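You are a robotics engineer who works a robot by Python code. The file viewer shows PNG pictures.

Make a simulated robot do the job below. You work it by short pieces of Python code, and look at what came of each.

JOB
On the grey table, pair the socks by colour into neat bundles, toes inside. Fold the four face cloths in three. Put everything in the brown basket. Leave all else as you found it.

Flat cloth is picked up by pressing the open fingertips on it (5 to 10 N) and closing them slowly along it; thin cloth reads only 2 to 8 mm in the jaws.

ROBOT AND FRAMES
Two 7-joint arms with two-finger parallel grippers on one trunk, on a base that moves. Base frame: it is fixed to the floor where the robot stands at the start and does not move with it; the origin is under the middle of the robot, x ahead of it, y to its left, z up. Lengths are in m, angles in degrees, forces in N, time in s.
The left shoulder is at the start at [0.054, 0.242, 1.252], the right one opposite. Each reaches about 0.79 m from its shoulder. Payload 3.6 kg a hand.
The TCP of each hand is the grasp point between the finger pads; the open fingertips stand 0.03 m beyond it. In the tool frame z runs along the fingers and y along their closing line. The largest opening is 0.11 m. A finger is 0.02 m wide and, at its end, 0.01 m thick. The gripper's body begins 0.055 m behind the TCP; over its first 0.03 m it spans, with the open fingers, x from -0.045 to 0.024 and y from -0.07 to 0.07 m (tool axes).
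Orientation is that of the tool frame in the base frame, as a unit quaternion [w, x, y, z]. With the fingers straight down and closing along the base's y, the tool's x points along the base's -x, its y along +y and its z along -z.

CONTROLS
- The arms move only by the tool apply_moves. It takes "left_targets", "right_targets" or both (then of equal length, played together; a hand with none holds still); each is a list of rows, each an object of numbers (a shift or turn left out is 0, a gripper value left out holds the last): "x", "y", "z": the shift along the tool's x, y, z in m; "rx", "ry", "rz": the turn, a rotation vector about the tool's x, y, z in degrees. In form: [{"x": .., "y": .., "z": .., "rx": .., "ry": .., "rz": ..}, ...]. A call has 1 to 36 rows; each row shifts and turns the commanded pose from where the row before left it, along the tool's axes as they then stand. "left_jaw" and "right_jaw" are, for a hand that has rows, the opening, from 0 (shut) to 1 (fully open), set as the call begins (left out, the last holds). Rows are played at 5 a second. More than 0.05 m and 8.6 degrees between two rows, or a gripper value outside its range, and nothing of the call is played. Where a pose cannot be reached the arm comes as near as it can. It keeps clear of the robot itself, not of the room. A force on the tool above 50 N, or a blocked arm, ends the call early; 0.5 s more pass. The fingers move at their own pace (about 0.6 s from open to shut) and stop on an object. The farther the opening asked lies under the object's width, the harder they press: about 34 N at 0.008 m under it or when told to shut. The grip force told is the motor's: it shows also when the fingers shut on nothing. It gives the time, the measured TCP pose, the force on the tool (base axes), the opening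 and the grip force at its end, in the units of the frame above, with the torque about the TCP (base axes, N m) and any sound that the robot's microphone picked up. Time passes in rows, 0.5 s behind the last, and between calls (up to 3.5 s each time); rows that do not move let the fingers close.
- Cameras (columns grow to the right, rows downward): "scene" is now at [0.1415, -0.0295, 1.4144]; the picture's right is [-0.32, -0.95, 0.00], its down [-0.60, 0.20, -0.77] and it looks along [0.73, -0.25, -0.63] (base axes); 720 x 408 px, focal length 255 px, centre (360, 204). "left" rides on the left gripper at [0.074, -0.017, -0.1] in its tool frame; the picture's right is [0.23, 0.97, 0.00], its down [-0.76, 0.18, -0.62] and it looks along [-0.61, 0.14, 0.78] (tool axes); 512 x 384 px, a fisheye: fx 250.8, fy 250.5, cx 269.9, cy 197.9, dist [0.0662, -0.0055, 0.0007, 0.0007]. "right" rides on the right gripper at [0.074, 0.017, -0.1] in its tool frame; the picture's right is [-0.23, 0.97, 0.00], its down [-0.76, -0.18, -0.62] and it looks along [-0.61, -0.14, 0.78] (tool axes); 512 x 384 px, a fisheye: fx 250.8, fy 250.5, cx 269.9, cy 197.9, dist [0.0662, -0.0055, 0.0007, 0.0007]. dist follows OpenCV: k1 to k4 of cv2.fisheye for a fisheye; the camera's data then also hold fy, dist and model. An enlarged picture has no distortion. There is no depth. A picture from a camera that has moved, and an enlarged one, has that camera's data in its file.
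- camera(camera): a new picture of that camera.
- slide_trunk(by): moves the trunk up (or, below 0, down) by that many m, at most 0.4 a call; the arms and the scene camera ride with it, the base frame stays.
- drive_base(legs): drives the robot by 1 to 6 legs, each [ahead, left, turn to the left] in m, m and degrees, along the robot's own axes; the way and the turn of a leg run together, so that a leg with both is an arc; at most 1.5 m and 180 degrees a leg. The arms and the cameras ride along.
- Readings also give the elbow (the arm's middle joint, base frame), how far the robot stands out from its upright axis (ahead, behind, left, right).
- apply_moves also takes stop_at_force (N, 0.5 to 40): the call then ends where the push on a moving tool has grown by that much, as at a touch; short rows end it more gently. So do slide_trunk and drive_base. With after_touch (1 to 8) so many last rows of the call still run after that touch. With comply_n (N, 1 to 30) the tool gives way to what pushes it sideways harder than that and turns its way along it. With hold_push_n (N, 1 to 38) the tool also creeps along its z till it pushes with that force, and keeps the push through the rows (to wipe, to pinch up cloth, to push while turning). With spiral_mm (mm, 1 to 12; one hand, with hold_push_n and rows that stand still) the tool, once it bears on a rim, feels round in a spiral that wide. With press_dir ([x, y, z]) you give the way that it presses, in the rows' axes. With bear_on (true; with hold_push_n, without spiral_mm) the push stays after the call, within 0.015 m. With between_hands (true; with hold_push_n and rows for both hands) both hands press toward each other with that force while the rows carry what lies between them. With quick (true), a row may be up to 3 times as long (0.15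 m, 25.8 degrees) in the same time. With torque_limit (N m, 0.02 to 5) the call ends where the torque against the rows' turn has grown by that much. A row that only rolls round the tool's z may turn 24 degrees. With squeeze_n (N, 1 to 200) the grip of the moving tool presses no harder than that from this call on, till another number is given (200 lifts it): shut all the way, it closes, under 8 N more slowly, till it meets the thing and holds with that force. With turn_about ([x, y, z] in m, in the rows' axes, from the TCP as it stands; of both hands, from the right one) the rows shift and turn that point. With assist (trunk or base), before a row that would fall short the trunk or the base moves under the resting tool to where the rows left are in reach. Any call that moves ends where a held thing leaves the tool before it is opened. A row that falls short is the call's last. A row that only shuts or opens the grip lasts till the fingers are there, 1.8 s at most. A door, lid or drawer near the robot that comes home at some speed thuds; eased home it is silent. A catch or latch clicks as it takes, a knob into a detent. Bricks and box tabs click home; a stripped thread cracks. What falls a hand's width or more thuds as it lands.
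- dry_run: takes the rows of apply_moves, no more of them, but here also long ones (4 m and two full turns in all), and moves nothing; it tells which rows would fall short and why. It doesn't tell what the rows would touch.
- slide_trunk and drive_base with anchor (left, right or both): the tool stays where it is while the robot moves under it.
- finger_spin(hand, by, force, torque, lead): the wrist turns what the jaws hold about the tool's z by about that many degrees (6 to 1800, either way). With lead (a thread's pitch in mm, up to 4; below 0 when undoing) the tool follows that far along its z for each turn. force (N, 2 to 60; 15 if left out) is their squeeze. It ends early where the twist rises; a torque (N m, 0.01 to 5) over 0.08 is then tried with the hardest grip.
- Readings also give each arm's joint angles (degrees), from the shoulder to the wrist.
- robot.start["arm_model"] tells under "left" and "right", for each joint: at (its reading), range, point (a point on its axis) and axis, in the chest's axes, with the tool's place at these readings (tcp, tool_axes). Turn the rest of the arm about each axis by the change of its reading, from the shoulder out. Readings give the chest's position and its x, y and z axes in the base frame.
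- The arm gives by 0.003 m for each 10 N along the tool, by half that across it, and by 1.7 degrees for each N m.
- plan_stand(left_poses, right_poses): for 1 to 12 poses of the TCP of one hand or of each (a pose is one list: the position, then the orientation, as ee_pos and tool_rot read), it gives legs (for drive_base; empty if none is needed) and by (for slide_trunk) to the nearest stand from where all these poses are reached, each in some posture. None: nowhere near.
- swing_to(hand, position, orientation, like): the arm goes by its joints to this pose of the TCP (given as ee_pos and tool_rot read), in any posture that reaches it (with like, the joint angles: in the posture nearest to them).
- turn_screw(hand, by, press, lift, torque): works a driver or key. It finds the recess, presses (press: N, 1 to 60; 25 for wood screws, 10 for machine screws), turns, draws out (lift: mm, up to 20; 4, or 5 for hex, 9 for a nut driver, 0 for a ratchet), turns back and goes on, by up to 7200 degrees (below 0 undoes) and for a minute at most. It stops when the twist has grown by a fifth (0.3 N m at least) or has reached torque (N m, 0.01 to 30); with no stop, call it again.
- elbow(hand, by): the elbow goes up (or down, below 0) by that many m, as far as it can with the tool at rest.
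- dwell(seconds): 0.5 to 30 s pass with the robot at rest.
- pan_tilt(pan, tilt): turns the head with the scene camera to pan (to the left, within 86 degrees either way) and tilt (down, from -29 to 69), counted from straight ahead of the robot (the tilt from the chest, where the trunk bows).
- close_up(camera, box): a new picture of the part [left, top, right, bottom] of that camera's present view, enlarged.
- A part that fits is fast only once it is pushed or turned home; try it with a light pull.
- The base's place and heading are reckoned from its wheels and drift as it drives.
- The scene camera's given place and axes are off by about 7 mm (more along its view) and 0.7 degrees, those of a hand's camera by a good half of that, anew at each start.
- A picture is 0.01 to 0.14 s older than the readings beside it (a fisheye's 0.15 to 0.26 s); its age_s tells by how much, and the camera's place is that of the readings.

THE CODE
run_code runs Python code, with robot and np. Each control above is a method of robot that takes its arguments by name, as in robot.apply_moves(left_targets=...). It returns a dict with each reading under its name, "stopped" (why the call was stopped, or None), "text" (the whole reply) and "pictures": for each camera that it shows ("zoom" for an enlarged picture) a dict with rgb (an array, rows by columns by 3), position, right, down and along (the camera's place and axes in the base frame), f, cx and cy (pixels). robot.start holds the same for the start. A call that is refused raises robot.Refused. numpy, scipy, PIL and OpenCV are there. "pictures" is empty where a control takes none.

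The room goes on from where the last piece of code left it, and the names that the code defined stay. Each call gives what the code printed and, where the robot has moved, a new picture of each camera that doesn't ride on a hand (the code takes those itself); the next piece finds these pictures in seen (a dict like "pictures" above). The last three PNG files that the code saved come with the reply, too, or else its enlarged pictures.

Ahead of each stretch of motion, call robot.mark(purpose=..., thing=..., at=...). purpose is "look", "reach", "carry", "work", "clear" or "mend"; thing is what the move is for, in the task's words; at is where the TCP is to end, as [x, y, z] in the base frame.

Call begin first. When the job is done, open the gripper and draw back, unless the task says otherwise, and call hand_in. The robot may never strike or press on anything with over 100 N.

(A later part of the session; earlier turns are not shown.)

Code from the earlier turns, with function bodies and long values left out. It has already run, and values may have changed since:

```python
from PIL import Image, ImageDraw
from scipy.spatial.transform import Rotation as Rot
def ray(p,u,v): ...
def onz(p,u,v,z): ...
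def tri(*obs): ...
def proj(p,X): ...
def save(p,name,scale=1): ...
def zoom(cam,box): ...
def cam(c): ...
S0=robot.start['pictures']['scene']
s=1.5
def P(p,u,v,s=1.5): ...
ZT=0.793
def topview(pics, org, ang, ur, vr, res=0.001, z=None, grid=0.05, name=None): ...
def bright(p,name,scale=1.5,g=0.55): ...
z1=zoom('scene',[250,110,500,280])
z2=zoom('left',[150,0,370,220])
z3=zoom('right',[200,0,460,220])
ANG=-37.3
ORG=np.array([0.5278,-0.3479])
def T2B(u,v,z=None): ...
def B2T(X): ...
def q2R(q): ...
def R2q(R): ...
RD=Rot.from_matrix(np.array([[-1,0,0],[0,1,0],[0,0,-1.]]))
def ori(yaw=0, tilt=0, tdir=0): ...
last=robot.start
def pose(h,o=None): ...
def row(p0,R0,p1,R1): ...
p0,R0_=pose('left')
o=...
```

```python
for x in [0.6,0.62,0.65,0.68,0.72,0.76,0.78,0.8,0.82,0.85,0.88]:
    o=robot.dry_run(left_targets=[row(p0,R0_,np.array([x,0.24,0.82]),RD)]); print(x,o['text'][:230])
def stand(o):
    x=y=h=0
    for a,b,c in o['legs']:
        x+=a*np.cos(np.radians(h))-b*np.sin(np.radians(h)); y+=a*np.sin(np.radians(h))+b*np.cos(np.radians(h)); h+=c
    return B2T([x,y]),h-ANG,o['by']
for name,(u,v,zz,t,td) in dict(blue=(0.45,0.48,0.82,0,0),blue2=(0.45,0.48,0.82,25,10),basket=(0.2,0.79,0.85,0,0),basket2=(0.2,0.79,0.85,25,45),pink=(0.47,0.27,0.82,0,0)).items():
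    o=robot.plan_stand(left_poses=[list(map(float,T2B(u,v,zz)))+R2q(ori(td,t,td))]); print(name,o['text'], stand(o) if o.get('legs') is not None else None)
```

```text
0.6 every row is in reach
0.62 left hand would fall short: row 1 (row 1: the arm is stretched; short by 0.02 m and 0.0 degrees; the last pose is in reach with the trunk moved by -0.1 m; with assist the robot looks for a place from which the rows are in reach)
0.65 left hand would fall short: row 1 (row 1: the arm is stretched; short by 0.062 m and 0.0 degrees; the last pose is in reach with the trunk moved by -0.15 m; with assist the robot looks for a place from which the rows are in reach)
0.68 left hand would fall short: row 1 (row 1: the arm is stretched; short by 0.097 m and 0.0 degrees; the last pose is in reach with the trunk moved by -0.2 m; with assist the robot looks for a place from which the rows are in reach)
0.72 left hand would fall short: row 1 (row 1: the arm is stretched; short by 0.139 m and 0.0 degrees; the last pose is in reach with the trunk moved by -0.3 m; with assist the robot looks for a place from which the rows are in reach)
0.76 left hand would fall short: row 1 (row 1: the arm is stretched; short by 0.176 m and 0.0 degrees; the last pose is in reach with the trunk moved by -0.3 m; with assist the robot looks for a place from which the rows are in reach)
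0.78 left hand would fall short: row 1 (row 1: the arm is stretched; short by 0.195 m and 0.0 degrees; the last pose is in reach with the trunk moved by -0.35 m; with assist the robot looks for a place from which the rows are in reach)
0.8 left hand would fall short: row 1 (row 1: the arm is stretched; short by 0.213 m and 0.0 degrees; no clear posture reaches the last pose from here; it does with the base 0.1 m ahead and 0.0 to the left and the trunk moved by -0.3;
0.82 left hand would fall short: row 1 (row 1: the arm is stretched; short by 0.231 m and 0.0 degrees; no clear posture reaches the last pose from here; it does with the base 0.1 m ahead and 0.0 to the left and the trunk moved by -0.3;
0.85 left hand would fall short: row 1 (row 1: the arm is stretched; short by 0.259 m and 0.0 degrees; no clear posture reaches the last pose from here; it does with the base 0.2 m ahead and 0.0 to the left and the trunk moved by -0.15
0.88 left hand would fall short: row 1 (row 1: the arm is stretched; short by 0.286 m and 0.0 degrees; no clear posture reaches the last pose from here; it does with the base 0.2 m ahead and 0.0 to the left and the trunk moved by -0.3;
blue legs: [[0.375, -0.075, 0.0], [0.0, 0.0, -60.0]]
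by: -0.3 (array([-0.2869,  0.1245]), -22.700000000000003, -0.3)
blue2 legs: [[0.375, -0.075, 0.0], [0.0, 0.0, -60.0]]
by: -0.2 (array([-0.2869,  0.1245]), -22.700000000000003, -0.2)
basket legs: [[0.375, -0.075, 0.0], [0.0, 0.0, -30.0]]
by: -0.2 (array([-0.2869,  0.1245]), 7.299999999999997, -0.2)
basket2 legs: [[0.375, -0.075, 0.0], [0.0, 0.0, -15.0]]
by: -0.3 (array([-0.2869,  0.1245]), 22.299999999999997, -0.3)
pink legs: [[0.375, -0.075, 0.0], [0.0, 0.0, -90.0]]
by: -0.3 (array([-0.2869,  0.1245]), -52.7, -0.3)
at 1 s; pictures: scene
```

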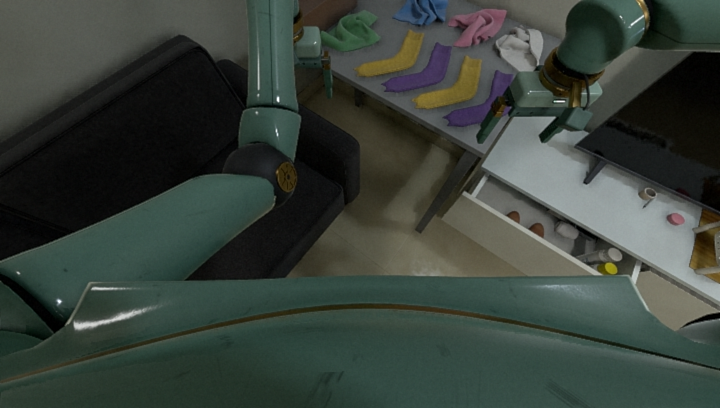

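```python
AM=robot.start['arm_model']
def rodr(ax,a):
    K=np.array([[0,-ax[2],ax[1]],[ax[2],0,-ax[0]],[-ax[1],ax[0],0]]); return np.eye(3)+np.sin(a)*K+(1-np.cos(a))*K@K
MD={h:dict(at=np.array(AM[h]['at']),pt=np.array(AM[h]['point']),ax=np.array(AM[h]['axis'])/np.linalg.norm(AM[h]['axis'],axis=1)[:,None],tcp=np.array(AM[h]['tcp']),R=Rot.from_matrix(np.array(AM[h]['tool_axes']).T).as_matrix(),rng=np.array(AM[h]['range'])) for h in ('left','right')}
def chest(o=None):
    o=o or last; return np.array(o['chest position']),Rot.from_matrix(np.array(o['chest axes']).T).as_matrix()
def fk(h,q,ch=None):
    m=MD[h]; c,C=ch or chest(); R=C.copy(); t=c.copy(); pts=[];axs=[]
    for i in range(7):
        pts.append(R@m['pt'][i]+t); axs.append(R@m['ax'][i])
        Ri=rodr(m['ax'][i],np.radians(q[i]-m['at'][i])); t=t+R@(m['pt'][i]-Ri@m['pt'][i]); R=R@Ri
    return R@m['tcp']+t,R@m['R'],np.array(pts),np.array(axs)
def ik(h,p,R,q0,ch=None,it=80,null=None):
    q=np.array(q0,float); m=MD[h]; Rm=R.as_matrix()
    for k in range(it):
        t,Rt,pts,axs=fk(h,q,ch)
        e=np.r_[p-t,0.3*Rot.from_matrix(Rm@Rt.T).as_rotvec()]
        if np.linalg.norm(e)<1e-4 and null is None: break
        J=np.vstack([np.cross(axs,t-pts).T,0.3*axs.T])
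        Jp=J.T@np.linalg.inv(J@J.T+1e-4*np.eye(6))
        dq=Jp@e
        if null is not None and k<it-15: dq+=(np.eye(7)-Jp@J)@(0.2*np.radians(null-q))
        n=np.abs(dq).max()
        if n>0.3: dq*=0.3/n
        q=np.clip(q+np.degrees(dq),m['rng'][:,0],m['rng'][:,1])
    t,Rt,pts,axs=fk(h,q,ch)
    return q,np.linalg.norm(np.r_[p-t,0.3*Rot.from_matrix(Rm@Rt.T).as_rotvec()]),pts[3]
for h in ('left','right'): print(fk(h,last[h+'_joint angles'])[0], last[h+'_ee_pos'])
def margin(h,q): r=MD[h]['rng']; return np.minimum(q-r[:,0],r[:,1]-q).min()
rs=np.random.RandomState(0)
ch=(np.array([0.1,0,1.05]),Rot.from_euler('y',15,degrees=True).as_matrix())
for h,p in (('left',[0.5,0.2,0.83]),('right',[0.5,-0.05,0.83])):
    sols=[]
    for i in range(150):
        q0=rs.uniform(MD[h]['rng'][:,0],MD[h]['rng'][:,1])
        q,e,el=ik(h,np.array(p),RD,q0,ch)
        if e<1e-3: sols.append((el[2],q,el))
    sols.sort(key=lambda s:(np.sign(s[1][5]),np.sign(s[1][2]),s[0]))
    print(h,len(sols))
    for s_ in sols[::max(1,len(sols)//25)]: print(np.round(s_[1]),s_[2],round(margin(h,s_[1])))
```

```text
[0.5587 0.1258 0.9982] [0.559, 0.1257, 0.9979]
[ 0.4187 -0.2884  1.0151] [0.419, -0.2883, 1.0145]
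left 64
[  66.   35.  -45.  112.  140. -164.  132.] [0.3394 0.4059 0.895 ] 0
[  66.   35.  -45.  112.  140. -164.  132.] [0.3394 0.4059 0.895 ] 0
[  67.   36.  -46.  112.  137. -159.  128.] [0.3402 0.4096 0.9002] 5
[  68.   37.  -47.  112.  135. -157.  126.] [0.3406 0.4119 0.9037] 7
[  69.   37.  -48.  112.  134. -154.  125.] [0.3411 0.4141 0.9071] 10
[  70.   38.  -49.  112.  133. -152.  123.] [0.3415 0.4159 0.9101] 12
[  75.   41.  -56.  112.  128. -141.  116.] [0.3443 0.4278 0.9322] 23
[  75.   41.  -57.  112.  127. -140.  116.] [0.3445 0.4287 0.9342] 24
[  78.   42.  -60.  112.  126. -136.  113.] [0.3456 0.4328 0.9438] 28
[  81.   44.  -65.  112.  124. -130.  110.] [0.3471 0.438  0.9582] 32
[  87.   45.  -72.  112.  123. -123.  107.] [0.3491 0.4437 0.9791] 32
[ 126.   41. -122.  112.  122.  -81.   87.] [0.357  0.4301 1.1222] 25
[ 144.   27. -147.  112.  131.  -56.   72.] [0.356  0.3715 1.2035] 0
[-57. 137.  63. 112. 121. -85.  90.] [0.3567 0.4362 1.1068] 9
[-49. 141.  52. 112. 123. -75.  85.] [0.3573 0.4211 1.1409] 6
[-46. 143.  48. 112. 124. -72.  82.] [0.3573 0.4133 1.1541] 4
[-41. 147.  41. 112. 127. -64.  78.] [0.357  0.3959 1.1782] 0
[-41. 147.  41. 112. 127. -64.  78.] [0.357  0.3959 1.1782] 0
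[-41. 147.  41. 112. 127. -64.  78.] [0.357  0.3959 1.1782] 0
[-41. 147.  41. 112. 127. -64.  78.] [0.357  0.3959 1.1782] 0
[  78.   42.  -61.  112. -155.  135. -168.] [0.3459 0.4339 0.9466] 4
[  79.   43.  -62.  112. -154.  134. -167.] [0.3461 0.4346 0.9484] 5
[  81.   43.  -64.  112. -151.  131. -165.] [0.3469 0.4373 0.956 ] 7
[  81.   44.  -65.  112. -151.  131. -164.] [0.347  0.4378 0.9575] 8
[  88.   45.  -73.  112. -142.  122. -158.] [0.3494 0.4445 0.9829] 14
[ 115.   45. -108.  112. -115.   93. -143.] [0.3557 0.444  1.0792] 29
[ 137.   34. -137.  112.  -90.   66. -137.] [0.3571 0.4011 1.1716] 10
[ 144.   27. -147.  112.  -79.   56. -138.] [0.356  0.3715 1.2035] 0
[ -66.  134.   74.  112. -116.   94. -143.] [0.3555 0.4449 1.0747] 0
[ -66.  134.   74.  112. -116.   94. -143.] [0.3555 0.4449 1.0747] 0
[ -41.  147.   41.  112.  -88.   64. -137.] [0.357  0.3959 1.1782] 0
[ -41.  147.   41.  112.  -88.   64. -137.] [0.3569 0.3959 1.1783] 0
right 32
[  77.   15.  -61.  101.  128. -150.  136.] [ 0.398  -0.2999  0.9154] 14
[  78.   15.  -61.  101.  128. -150.  135.] [ 0.3982 -0.3003  0.916 ] 14
[  79.   16.  -63.  101.  126. -146.  133.] [ 0.4008 -0.3044  0.9238] 18
[  79.   16.  -63.  101.  126. -145.  133.] [ 0.4009 -0.3047  0.9244] 19
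[  80.   17.  -65.  101.  125. -143.  131.] [ 0.4024 -0.3069  0.929 ] 21
[ 100.   21.  -88.  101.  121. -111.  115.] [ 0.4188 -0.3279  1.0182] 43
[ 123.   17. -116.  101.  126.  -79.  100.] [ 0.4147 -0.3056  1.126 ] 31
[ 137.    6. -135.  101.  138.  -58.   84.] [ 0.394  -0.2553  1.1945] 12
[ 140.    4. -138.  101.  142.  -54.   80.] [ 0.3885 -0.243   1.2048] 9
[ 145.   -4. -147.  101.  155.  -46.   67.] [ 0.3708 -0.2048  1.2278] 0
[  82.   17.  -66.  101. -164.  140. -159.] [ 0.4042 -0.3097  0.9352] 0
[  82.   17.  -66.  101. -164.  140. -159.] [ 0.4042 -0.3097  0.9352] 0
[  82.   18.  -66.  101. -164.  140. -158.] [ 0.4044 -0.31    0.9359] 0
[  82.   18.  -67.  101. -162.  139. -157.] [ 0.4051 -0.311   0.9384] 2
[  83.   18.  -68.  101. -162.  138. -157.] [ 0.4055 -0.3116  0.9399] 2
[  84.   18.  -69.  101. -160.  137. -155.] [ 0.4065 -0.3131  0.9437] 4
[  84.   18.  -69.  101. -158.  136. -154.] [ 0.4072 -0.3141  0.9464] 6
[  85.   19.  -71.  101. -156.  134. -153.] [ 0.4083 -0.3157  0.951 ] 8
[  85.   19.  -71.  101. -155.  133. -152.] [ 0.4087 -0.3163  0.9526] 9
[  86.   19.  -71.  101. -155.  133. -152.] [ 0.409  -0.3167  0.954 ] 9
[  88.   20.  -75.  101. -149.  128. -148.] [ 0.4117 -0.3204  0.9665] 15
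[  90.   20.  -76.  101. -147.  126. -146.] [ 0.4128 -0.3218  0.9722] 17
[  90.   20.  -76.  101. -147.  125. -146.] [ 0.4129 -0.3221  0.9732] 17
[  95.   21.  -82.  101. -138.  118. -141.] [ 0.4164 -0.326   0.9951] 26
[  98.   21.  -86.  101. -133.  113. -138.] [ 0.4181 -0.3275  1.0108] 31
[ 101.   21.  -89.  101. -129.  109. -136.] [ 0.4191 -0.3279  1.0224] 35
[ 116.   19. -108.  101. -108.   88. -127.] [ 0.4188 -0.3179  1.094 ] 39
[ 119.   18. -112.  101. -103.   84. -126.] [ 0.417  -0.312   1.1108] 35
[ 120.   18. -112.  101. -103.   83. -126.] [ 0.4168 -0.3115  1.1122] 35
[ 131.   11. -127.  101.  -85.   67. -125.] [ 0.4049 -0.2807  1.1668] 20
[ 142.    1. -141.  101.  -61.   51. -131.] [ 0.3828 -0.2303  1.2137] 6
[ 145.   -4. -147.  101.  -49.   46. -137.] [ 0.3709 -0.2049  1.2277] 0
at 1 s; pictures: none, as the robot has not moved
```

```python
def upd(o):
    global last
    if 'left_ee_pos' in o: last=o
    return o
def brief(o=None):
    o=o or last
    for h in ('left','right'):
        print(h,'T',B2T(o[h+'_ee_pos']),'w',o[h+'_gripper_width'],'gf',o[h+'_grasp_force'],'F',o[h+'_wrist_force'],'q',np.round(o[h+'_joint angles']),'el',np.round(B2T(o[h+'_elbow']),2))
    print('t',o['time'],'stopped',o['stopped'],'chest',o['chest position'])
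    for ln in o['text'].split('\n'):
        if not any(ln.startswith(k) for k in ('time','left_','right_','trunk travel','robot x','stands out','chest','head pan')): print('>>',ln)
def RB(yaw): return Rot.from_euler('z',yaw,degrees=True)*RD
pl=np.array([0.40,0.30,1.02]); pr=np.array([0.38,-0.27,1.02])
ql,e,el=ik('left',pl,RB(-70),[90,45,-85,110,122,-100,30],null=np.array([95,55,-95,110,122,-100,30])); print(ql,e,el)
qr,e,el=ik('right',pr,RB(70),[90,45,-85,110,122,-100,30],null=np.array([95,55,-95,110,122,-100,30])); print(qr,e,el)
print('TV', B2T(onz(S0,488,234,0.64)), B2T(onz(S0,513,262,0.58)), B2T(onz(S0,720,274,0.64)))
robot.mark(purpose='reach',thing='socks on the grey table',at=list(map(float,pl)))
o=upd(robot.swing_to(hand='left',position=list(map(float,pl)),orientation=R2q(RB(-70)),like=list(map(float,ql)))); brief()
robot.mark(purpose='reach',thing='socks on the grey table',at=list(map(float,pr)))
o=upd(robot.swing_to(hand='right',position=list(map(float,pr)),orientation=R2q(RB(70)),like=list(map(float,qr)))); brief()
```

```text
[  92.6088   65.7986  -94.8907  119.4572  116.7349 -101.3219   15.3307] 2.3849036890384734e-16 [0.208  0.5143 1.2421]
[  93.0935   63.5421  -95.8219  124.9202  116.028  -101.363    23.1137] 3.18102354300054e-16 [ 0.2187 -0.5083  1.2423]
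TV [ 0.3806 -0.2496  0.64  ] [ 0.3136 -0.3588  0.58  ] [ 0.4354 -1.0298  0.64  ]
left T [-0.4941  0.4385  1.0196] w 0.1102 gf 0.0 F [-0.2, -0.1, -0.4] q [  92.   66.  -94.  120.  117. -102.   16.] el [-0.78  0.49  1.24]
right T [-0.1227 -0.0188  1.0149] w 0.1102 gf 0.1 F [0.0, 0.0, 0.1] q [ 114.   58. -122.  116. -112.   85. -151.] el [-0.14 -0.29  1.3 ]
t 4.3 stopped None chest [0.0348, 0.0002, 1.2521]
left T [-0.494   0.4384  1.0194] w 0.1102 gf 0.1 F [-0.3, 0.2, 0.1] q [  91.   66.  -94.  119.  116. -102.   16.] el [-0.78  0.49  1.24]
right T [-0.1641 -0.0276  1.0194] w 0.1102 gf 0.1 F [-0.1, 0.3, 0.3] q [  92.   64.  -95.  125.  116. -102.   23.] el [-0.15 -0.32  1.24]
t 9.1 stopped None chest [0.0342, 0.0001, 1.2547]
at 9 s; pictures: scene
```

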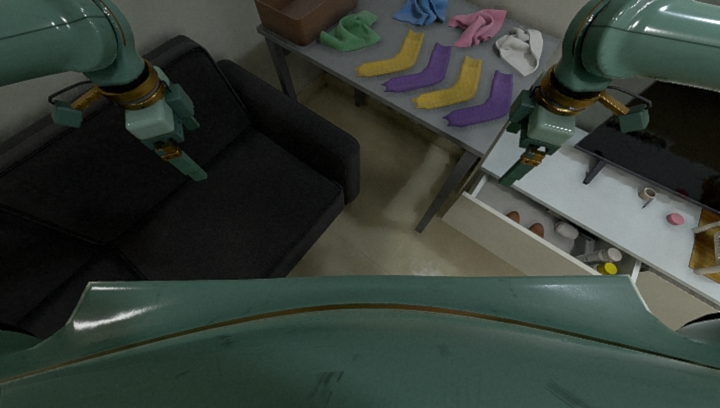

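```python
S2=cam('scene'); S2z=zoom('scene',[240,0,560,170])
robot.mark(purpose='reach',thing='socks on the grey table',at=[0.62,0.08,1.02])
o=upd(robot.slide_trunk(by=-0.2,anchor='both')); brief(); print(o['chest axes'],o['stands out'])
o=upd(robot.drive_base(legs=[[0.2,0.0,-27]])); brief(); print(o['robot x, y, heading'],o['stands out'])
L=cam('left');R=cam('right'); bright(L,'l.png',1.5,0.7); bright(R,'r.png',1.5,0.7)
```

```text
left T [-0.4943  0.4381  1.0205] w 0.1102 gf 0.1 F [0.0, -0.2, 0.1] q [ 145.   70.  -98.  126.  164. -130.   36.] el [-0.76  0.52  1.13]
right T [-0.1648 -0.0276  1.0199] w 0.1102 gf 0.2 F [-0.6, 0.3, 0.1] q [ 150.   66. -103.  131.  164. -123.   38.] el [-0.13 -0.31  1.15]
t 12.9 stopped None chest [0.1047, 0.0, 1.054]
[[0.9568, 0.0, -0.2909], [0.0, 1.0, 0.0], [0.2909, 0.0, 0.9568]] [0.47, 0.33, 0.59, 0.58]
left T [-0.1096  0.4045  1.0196] w 0.1102 gf 0.1 F [-0.4, 0.0, 0.1] q [ 144.   70.  -98.  126.  164. -130.   36.] el [-0.31  0.59  1.13]
right T [-0.0253 -0.1596  1.0194] w 0.1102 gf 0.1 F [0.0, 0.3, 0.1] q [ 150.   66. -103.  131.  164. -123.   38.] el [-0.12 -0.43  1.15]
t 16.2 stopped None chest [0.2868, -0.0943, 1.0538]
[0.1946, -0.0469, -26.7] [0.47, 0.3, 0.59, 0.58]
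at 16 s; pictures: scene, l.png, r.png
```

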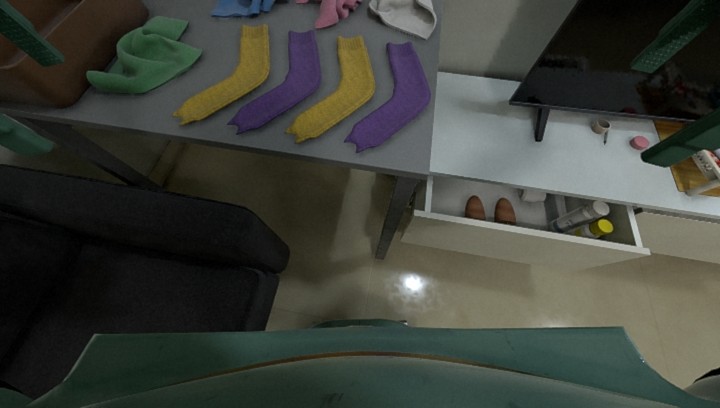

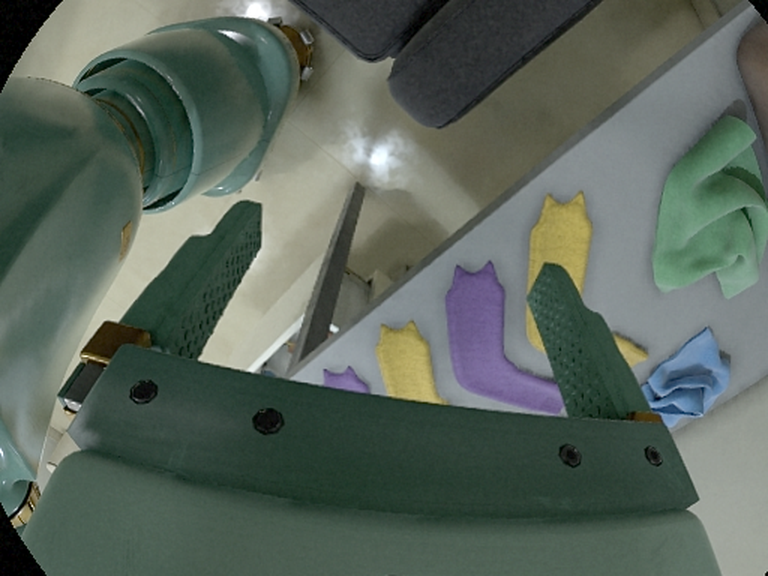

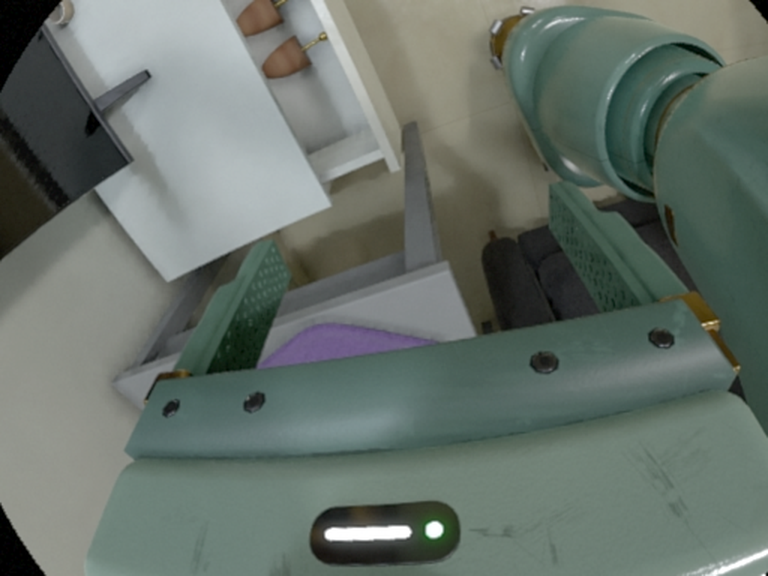

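```python
for uv in [(278,18),(305,28),(313,45),(310,75)]: print('wheelL',B2T(onz(L,uv[0]/s,uv[1]/s,0.07)))
for uv in [(490,35),(495,65)]: print('wheelR',B2T(onz(R,uv[0]/s,uv[1]/s,0.07)))
print('sofa',B2T(onz(L,378/s,60/s,0.39)),B2T(onz(L,290/s,0/s,0.39)), 'robot',B2T(last['robot x, y, heading'][:2]))
S3=cam('scene')
print('leg',tri((L,358/s,185/s),(R,410/s,125/s),(S3,381,258)))
robot.mark(purpose='reach',thing='socks on the grey table',at=[0.85,0.0,1.02])
o=upd(robot.drive_base(legs=[[0.171,0.03,0]])); brief(); print(o['robot x, y, heading'],B2T(o['robot x, y, heading'][:2]))
robot.mark(purpose='look',thing='socks on the grey table',at=[0.85,0.0,1.02])
o=upd(robot.pan_tilt(pan=12,tilt=38))
L=cam('left');R=cam('right'); bright(L,'l.png',1.5,0.7); bright(R,'r.png',1.5,0.7)
S=cam('scene'); print({k:v for k,v in S.items() if k!='rgb'}, B2T(S['position']))
topview([S],ORG,ANG,(-0.05,0.68),(-0.08,0.98),name='top.png')
```

```text
wheelL [-0.4386  0.2844  0.07  ]
wheelL [-0.3657  0.3076  0.07  ]
wheelL [-0.3211  0.2866  0.07  ]
wheelL [-0.2769  0.22    0.07  ]
wheelR [-0.2569 -0.1584  0.07  ]
wheelR [-0.2441 -0.0797  0.07  ]
sofa [-0.1665  0.3953  0.39  ] [-0.3575  0.3763  0.39  ] robot [-0.4475  0.0375]
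leg (array([ 0.57  , -0.3546, -0.0476]), [0.0109, 0.0041, 0.0078])
left T [0.0537 0.467  1.0199] w 0.1102 gf 0.0 F [-0.5, 0.2, 0.2] q [ 144.   70.  -98.  126.  164. -130.   36.] el [-0.15  0.66  1.13]
right T [ 0.1398 -0.0968  1.0198] w 0.1102 gf 0.1 F [-0.1, 0.2, 0.5] q [ 150.   66. -103.  131.  164. -123.   38.] el [ 0.05 -0.36  1.15]
t 19.2 stopped None chest [0.4549, -0.1448, 1.054]
[0.362, -0.099, -26.5] [-0.2827  0.0975]
{'position': array([ 0.581 , -0.1862,  1.2107]), 'right': array([-0.2517, -0.9678, -0.0001]), 'down': array([-0.5959,  0.1551, -0.7879]), 'along': array([ 0.7626, -0.1983, -0.6158]), 'f': 254.8, 'cx': 360.0, 'cy': 204.0, 'age_s': 0.021} [-0.0557  0.1609  1.2107]
at 20 s; pictures: scene, l.png, r.png, top.png
```

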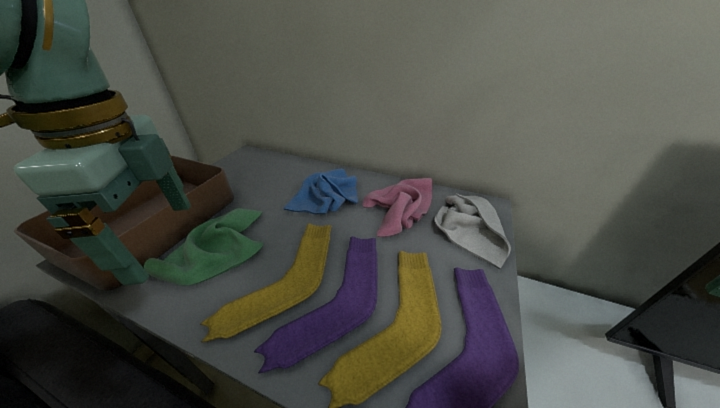

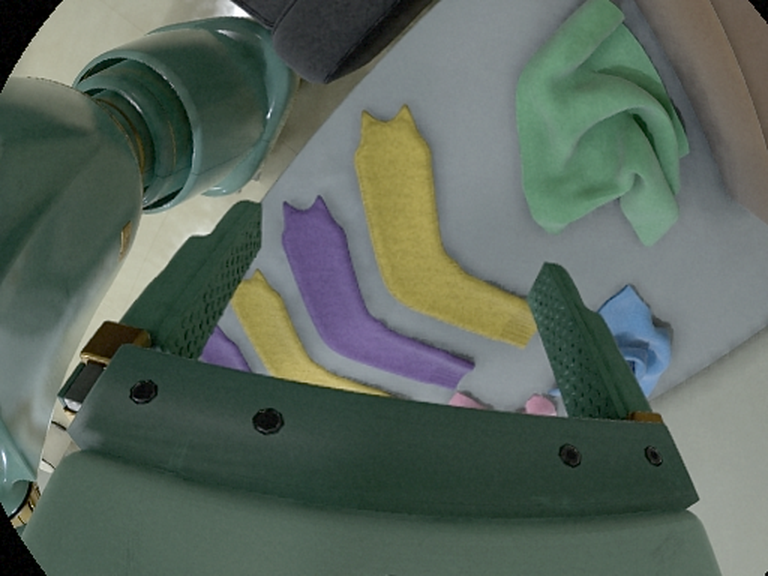

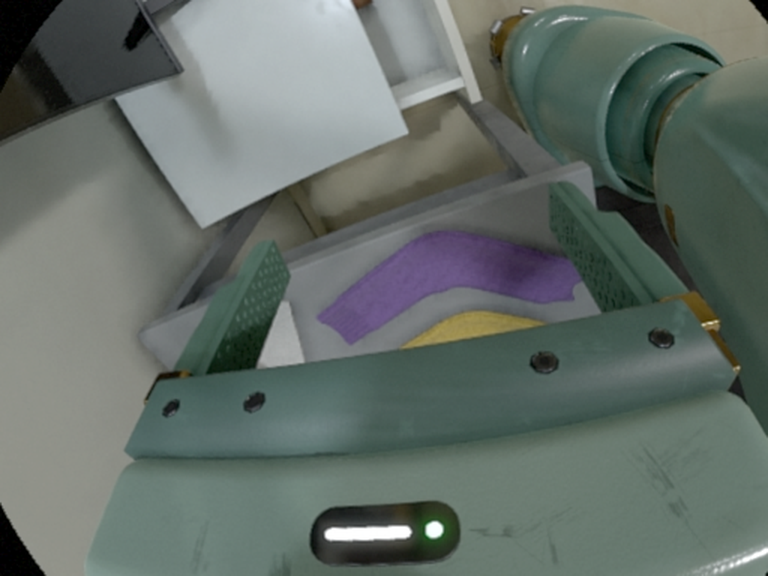

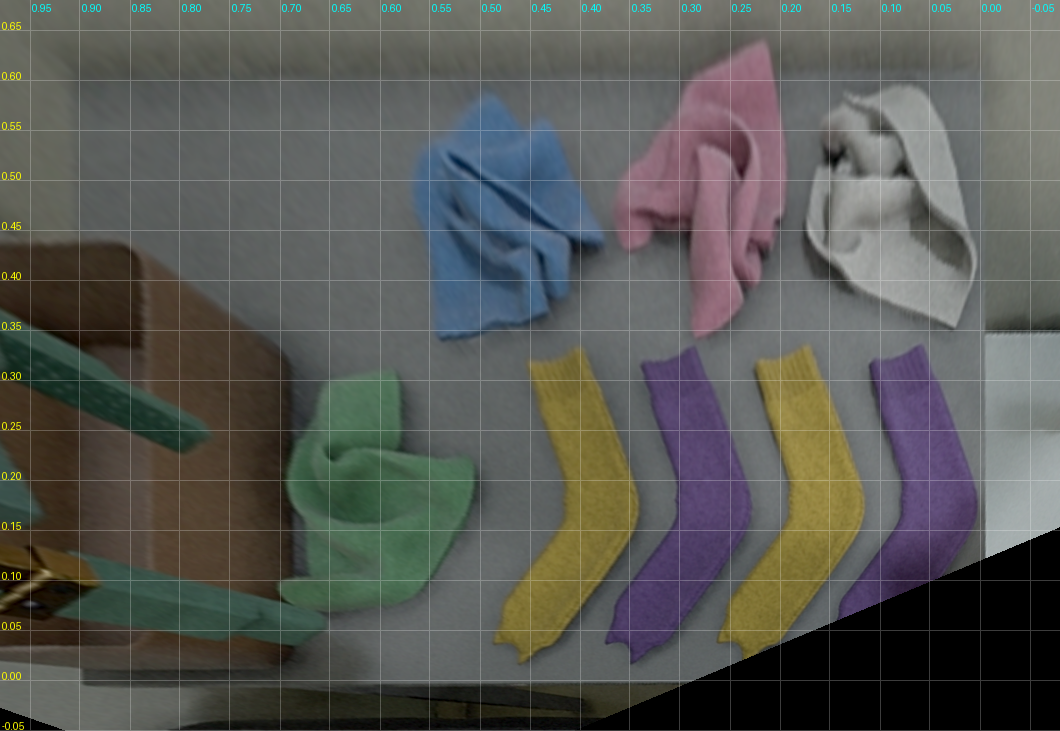

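```python
o=upd(robot.pan_tilt(pan=14,tilt=55))
def boxfor(S,ur,vr,z=None,pad=4):
    z=ZT if z is None else z
    uv=np.array([proj(S,T2B(u,v,zz)) for u in ur for v in vr for zz in (z,z+0.03)])
    b=[max(0,uv[:,0].min()-pad),max(0,uv[:,1].min()-pad),min(720,uv[:,0].max()+pad),min(408,uv[:,1].max()+pad)]
    return b
def look(ur,vr,name='top.png',res=0.0006,z=None,grid=0.05,n=2):
    S=cam('scene'); pics=[S]
    us=np.linspace(ur[0],ur[1],n+1); vs=np.linspace(vr[0],vr[1],n+1)
    for i in range(n):
        for j in range(n):
            b=boxfor(S,us[i:i+2],vs[j:j+2],z)
            if b[2]-b[0]>10 and b[3]-b[1]>10: pics.append(zoom('scene',b))
    raw=topview(pics,ORG,ANG,ur,vr,res=res,z=z,name=name,grid=grid)
    return pics,raw
pics,raw=look((-0.02,0.38),(-0.03,0.55))
S=pics[0]
zL=zoom('left',[170,50,390,270]); save(zL,'zl.png',1.5)
zR=zoom('right',[190,90,410,260]); save(zR,'zr.png',1.5)
```

```text
at 22 s; pictures: scene, top.png, zl.png, zr.png
```

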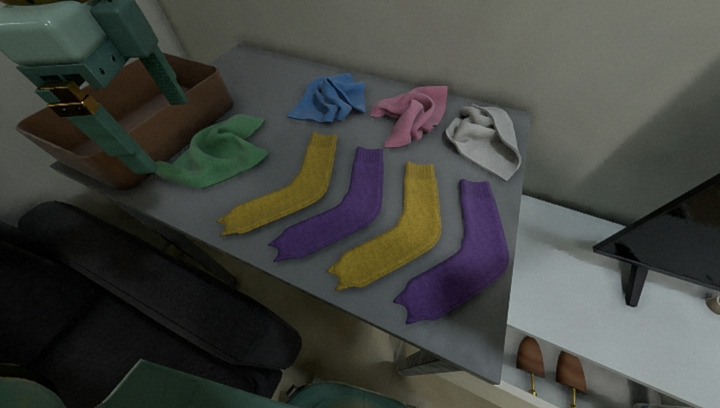

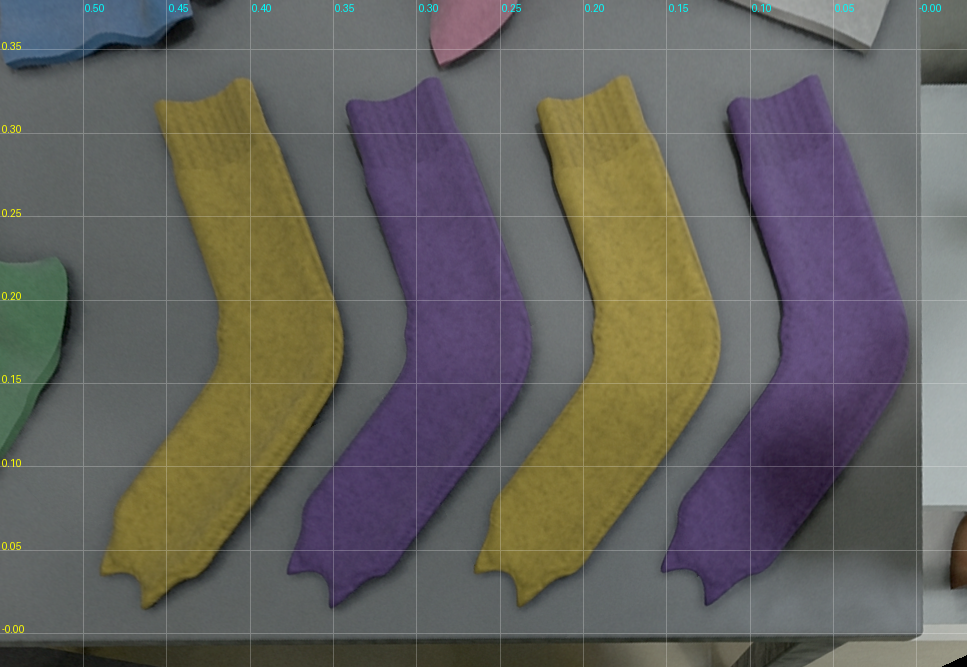

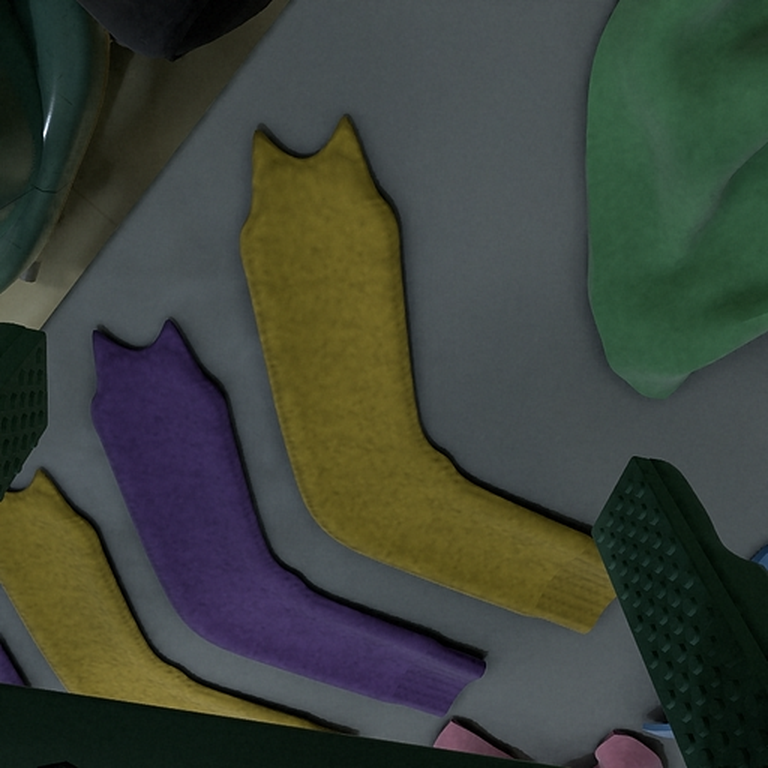

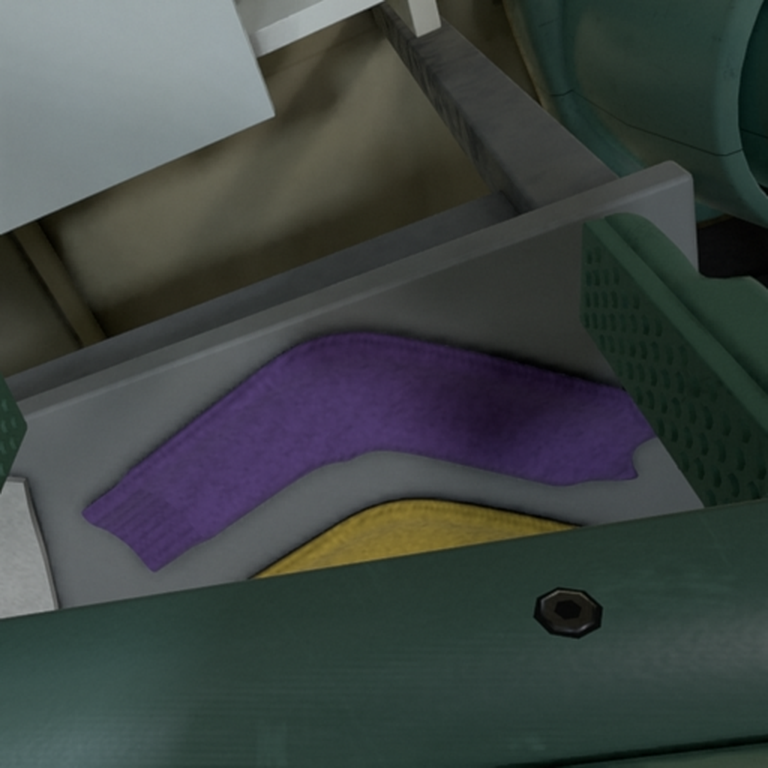

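```python
def tv(x,y,ur=(-0.02,0.38),vr=(-0.03,0.55),res=0.0006): return ur[1]-y*res, vr[1]-x*res
pairs=[('Y1a',(102,573),zL,(347,116)),('Y1b',(146,607),zL,(258,126)),('P1a',(288,573),zL,(170,320)),('P1b',(332,607),zL,(95,331)),('P1cl',(347,103),zL,(485,660)),('P1cr',(437,79),zL,(447,714)),('Y1cr',(249,80),zL,(587,632)),
 ('P2cr',(817,76),zR,(82,515)),('P2cl',(729,100),zR,(155,571)),('P2a',(662,571),zR,(636,479))]
for n,a,pp,b in pairs:
    u,v=tv(*a); uv=proj(S,T2B(u,v,ZT)); X,e=tri((S,uv[0],uv[1]),P(pp,*b))
    print(n,'scene',np.round([u,v],4),'hand',B2T(onz(pp,b[0]/s,b[1]/s,ZT))[:2],'tri',B2T(X),e)
```

```text
Y1a scene [0.0362 0.4888] hand [0.0405 0.4827] tri [0.0373 0.4838 0.7987] [0.0026, 0.0026]
Y1b scene [0.0158 0.4624] hand [0.0178 0.456 ] tri [0.016  0.4575 0.7991] [0.0015, 0.0015]
P1a scene [0.0362 0.3772] hand [0.04   0.3665] tri [0.0362 0.3717 0.8026] [0.0026, 0.0026]
P1b scene [0.0158 0.3508] hand [0.0181 0.338 ] tri [0.0154 0.345  0.8045] [0.0021, 0.0021]
P1cl scene [0.3182 0.3418] hand [0.3267 0.318 ] tri [0.3011 0.3327 0.8144] [0.0029, 0.0029]
P1cr scene [0.3326 0.2878] hand [0.3518 0.2632] tri [0.3207 0.2827 0.8133] [0.0063, 0.0063]
Y1cr scene [0.332  0.4006] hand [0.3526 0.3799] tri [0.3201 0.3909 0.8139] [0.0067, 0.0067]
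P2cr scene [0.3344 0.0598] hand [0.321  0.0632] tri [0.3209 0.0611 0.8004] [0.0042, 0.0042]
P2cl scene [0.32   0.1126] hand [0.304 0.119] tri [0.3022 0.1129 0.8046] [0.0047, 0.0047]
P2a scene [0.0374 0.1528] hand [0.0295 0.1557] tri [0.0332 0.1516 0.7991] [0.0027, 0.0027]
at 22 s; pictures: none, as the robot has not moved
```

```python
from scipy.interpolate import PchipInterpolator, CubicSpline
from scipy.spatial.transform import Slerp
ZT=0.80
def W(u,v,z,yaw=0,tilt=0,tdir=0): return (T2B(u,v,z),ori(yaw,tilt,tdir))
def plan(paths,step=0.04,astep=7.5,n=None,ease=True,start=None):
    # paths: {hand:[(p,R),...]} equal length; returns rows per hand and poses
    hs=list(paths); K=len(paths[hs[0]])
    Wp={h:[(start or {}).get(h) or pose(h)]+list(paths[h]) for h in hs}
    steps=np.broadcast_to(step,(K,))
    c=[max(1e-3,max(max(np.linalg.norm(Wp[h][k+1][0]-Wp[h][k][0])/steps[k],np.degrees((Wp[h][k][1].inv()*Wp[h][k+1][1]).magnitude())/astep) for h in hs)) for k in range(K)]
    t=np.r_[0,np.cumsum(c)]
    N=n or int(np.ceil(t[-1]))+(1 if ease and t[-1]>2 else 0)
    while True:
        w=np.ones(N)
        if ease and N>=4: w[0]=0.6; w[-1]=0.45
        ts=np.cumsum(w)/w.sum()*t[-1]; ts[-1]=t[-1]
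        rows={}; poses={}; ok=True
        for h in hs:
            Pp=np.array([B2T(w_[0]) for w_ in Wp[h]])
            ps=PchipInterpolator(t,Pp)(ts) if K>1 else Pp[0]+(ts/t[-1])[:,None]*(Pp[1]-Pp[0])
            ps=[T2B(*p_) for p_ in ps]
            Rs=Slerp(t,Rot.concatenate([w_[1] for w_ in Wp[h]]))(np.minimum(ts,t[-1]))
            pp,RR=Wp[h][0]; rows[h]=[]; poses[h]=[]
            for i in range(N):
                r_=row(pp,RR,ps[i],Rs[i]); rows[h].append(r_); pp,RR=ps[i],Rs[i]; poses[h].append((pp,RR))
                if np.linalg.norm([r_['x'],r_['y'],r_['z']])>0.0495 or np.linalg.norm([r_['rx'],r_['ry'],r_['rz']])>8.5: ok=False
        if ok: return rows,poses
        N+=1
def dry(left=None,right=None,**k):
    paths={h:w for h,w in (('left',left),('right',right)) if w}
    rows={}
    for h,ws in paths.items():
        pp,RR=pose(h); rows[h+'_targets']=[]
        for p_,R_ in ws: rows[h+'_targets'].append(row(pp,RR,p_,R_)); pp,RR=p_,R_
    o=robot.dry_run(**rows); print('DRY:',o['text']); return o['text']
def go(left=None,right=None,lj=None,rj=None,step=0.04,astep=7.5,n=None,pre=0,post=0,check=True,quiet=False,ease=True,**kw):
    paths={h:w for h,w in (('left',left),('right',right)) if w}
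    rows,poses=plan(paths,step,astep,n,ease)
    rows={h:[{'x':0.0}]*pre+r_+[{'x':0.0}]*post for h,r_ in rows.items()}
    N=len(list(rows.values())[0])
    if check:
        o=robot.dry_run(**{h+'_targets':r_[:36] for h,r_ in rows.items()})
        if 'every row is in reach' not in o['text']: raise RuntimeError(o['text'])
    for i in range(0,N,36):
        a={h+'_targets':r_[i:i+36] for h,r_ in rows.items()}
        if i==0:
            if lj is not None: a['left_jaw']=min(1,lj/0.11)
            if rj is not None: a['right_jaw']=min(1,rj/0.11)
        o=upd(robot.apply_moves(**a,**kw))
        if o['stopped']: break
    if not quiet: brief()
    return o
def still(hands,n=2,lj=None,rj=None,quiet=False,**kw):
    a={h+'_targets':[{'x':0.0}]*n for h in hands}
    if lj is not None: a['left_jaw']=min(1,lj/0.11)
    if rj is not None: a['right_jaw']=min(1,rj/0.11)
    o=upd(robot.apply_moves(**a,**kw))
    if not quiet: brief()
    return o
def mark(purpose,thing,w):
    p=w[0] if isinstance(w,tuple) else T2B(*w)
    robot.mark(purpose=purpose,thing=thing,at=[round(float(x),4) for x in p])
def best(h,w,q0=None):
    out=[]
    for j3 in (-50,-65,-80,-95,-110):
        q,e,el=ik(h,w[0],w[1],q0 or [100,30,j3,100,125,-110,60],null=np.array([100,30,j3,100,125,-110,60]),it=50)
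        if e<1e-3: out.append((margin(h,q),np.round(q),np.round(B2T(el),2)))
    return max(out,key=lambda x:x[0]) if out else None
for k,nm in enumerate(['P2','Y2','P1','Y1']):
    print(nm,'L',best('left',W(0.07,0.114+0.111*k,0.83,-33)),'R',best('right',W(0.275,0.075+0.111*k,0.83,16)))
dry(left=[W(0.07,0.114,0.87,-33),W(0.07,0.114,0.83,-33),W(0.07,0.2,0.94,-33),W(0.07,0.336,0.83,-33)],right=[W(0.275,0.075,0.87,16),W(0.275,0.075,0.83,16),W(0.275,0.16,0.94,16),W(0.275,0.297,0.83,16)])
pics,raw=look((-0.02,0.38),(-0.03,0.55))
```

```text
P2 L (np.float64(25.586415209514733), array([ 101.,    3.,  -91.,  115.,  120., -112.,  105.]), array([0.1 , 0.4 , 1.02])) R (np.float64(43.744948632948336), array([  95.,   31.,  -80.,   98.,  120., -118.,  100.]), array([ 0.18, -0.2 ,  1.  ]))
Y2 L (np.float64(14.491357739121867), array([110.,  24., -99., 130., 118., -99.,  92.]), array([0.07, 0.51, 1.06])) R (np.float64(34.52630280599558), array([ 104.,   12.,  -91.,   80.,  121., -106.,   97.]), array([ 0.19, -0.09,  1.03]))
P1 L (np.float64(8.044855988171804), array([ 109.,   48.,  -99.,  136.,  117., -101.,   76.]), array([-0.02,  0.61,  1.05])) R (np.float64(10.637739017669574), array([ 103.,  -12.,  -90.,   49.,  121., -107.,   90.]), array([0.16, 0.03, 1.03]))
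Y1 L (np.float64(10.794797159223549), array([ 109.,   69.,  -98.,  133.,  118., -102.,   52.]), array([-0.12,  0.66,  1.05])) R None
DRY: every row is in reach
at 22 s; pictures: scene, top.png
```

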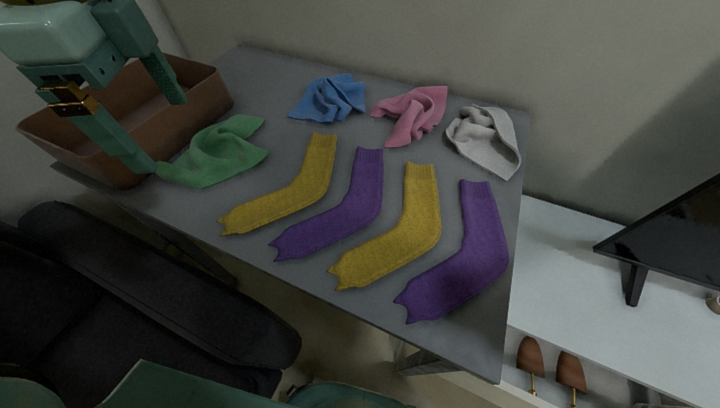

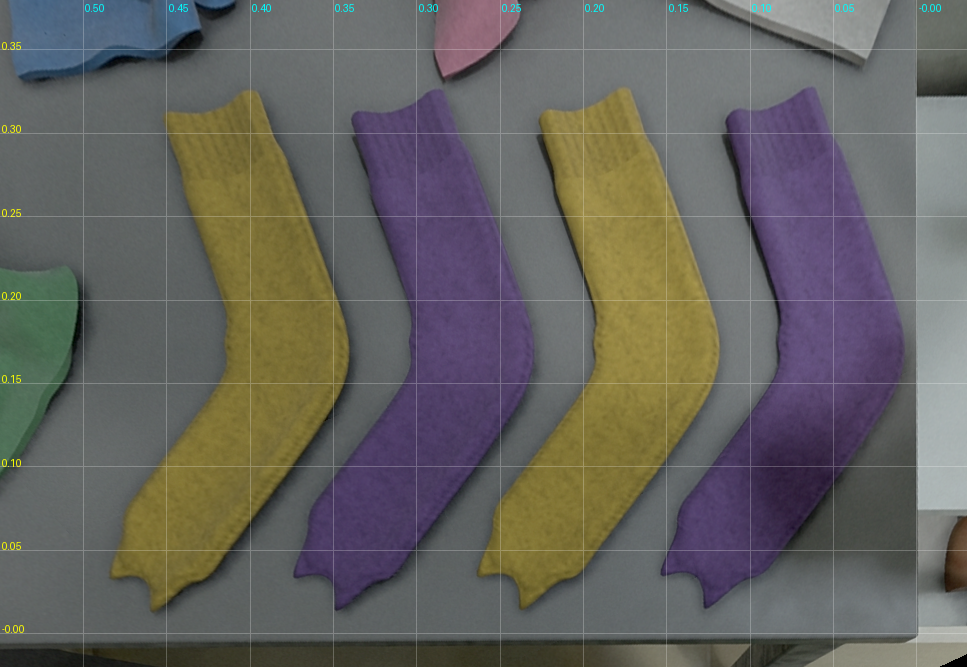

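```python
mark('reach','purple sock',W(0.07,0.107,0.835))
go(left=[W(0.07,0.17,0.93,-40),W(0.07,0.107,0.862,-36)],right=[W(0.25,0.04,0.93,30),W(0.266,0.074,0.862,17)],lj=0.036,rj=0.036,step=0.045)
L=cam('left');R=cam('right');S=cam('scene')
def marks(p,pts,name,scale=1.5,g=0.75):
    a=(255*(p['rgb']/255.)**g).astype(np.uint8)
    im=Image.fromarray(a).resize((int(a.shape[1]*scale),int(a.shape[0]*scale)),Image.LANCZOS); d=ImageDraw.Draw(im)
    for X in pts:
        x,y=proj(p,X)*scale; d.ellipse([x-2,y-2,x+2,y+2],outline=(255,0,0))
    if name: im.save(name)
    return im
def tips(h,dz=None):
    p,R_=pose(h); w=last[h+'_gripper_width']/2
    pts=[p+R_.apply([x,sg*(w+t),0.03]) for sg in (-1,1) for x in (-0.01,0.01) for t in (0,0.01)]
    if dz is not None: pts=pts+[np.array([X[0],X[1],dz]) for X in pts]
    return pts
zl=zoom('left',[190,60,400,270]); zr=zoom('right',[140,60,350,270])
marks(zl,tips('left',ZT),'l.png'); marks(zr,tips('right',ZT),'r.png')
zs=zoom('scene',boxfor(S,(0.0,0.34),(0.0,0.2))); marks(zs,tips('left')+tips('right'),'s.png')
```

```text
left T [0.0692 0.1067 0.8619] w 0.0364 gf 0.0 F [-0.1, 0.1, 0.2] q [ 128.   -1. -104.  115.  127.  -81.   87.] el [0.09 0.38 1.15]
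right T [0.2672 0.0737 0.8623] w 0.0364 gf 0.1 F [-0.3, -0.4, 0.5] q [ 126.   29. -114.  101.  130.  -87.   85.] el [ 0.18 -0.19  1.13]
t 24.1 stopped None chest [0.4553, -0.1449, 1.0539]
>> left joints allow a turn about the tool's z of: [300.0, -130.0]
>> right joints allow a turn about the tool's z of: [110.0, -300.0]
at 24 s; pictures: scene, l.png, r.png, s.png
```

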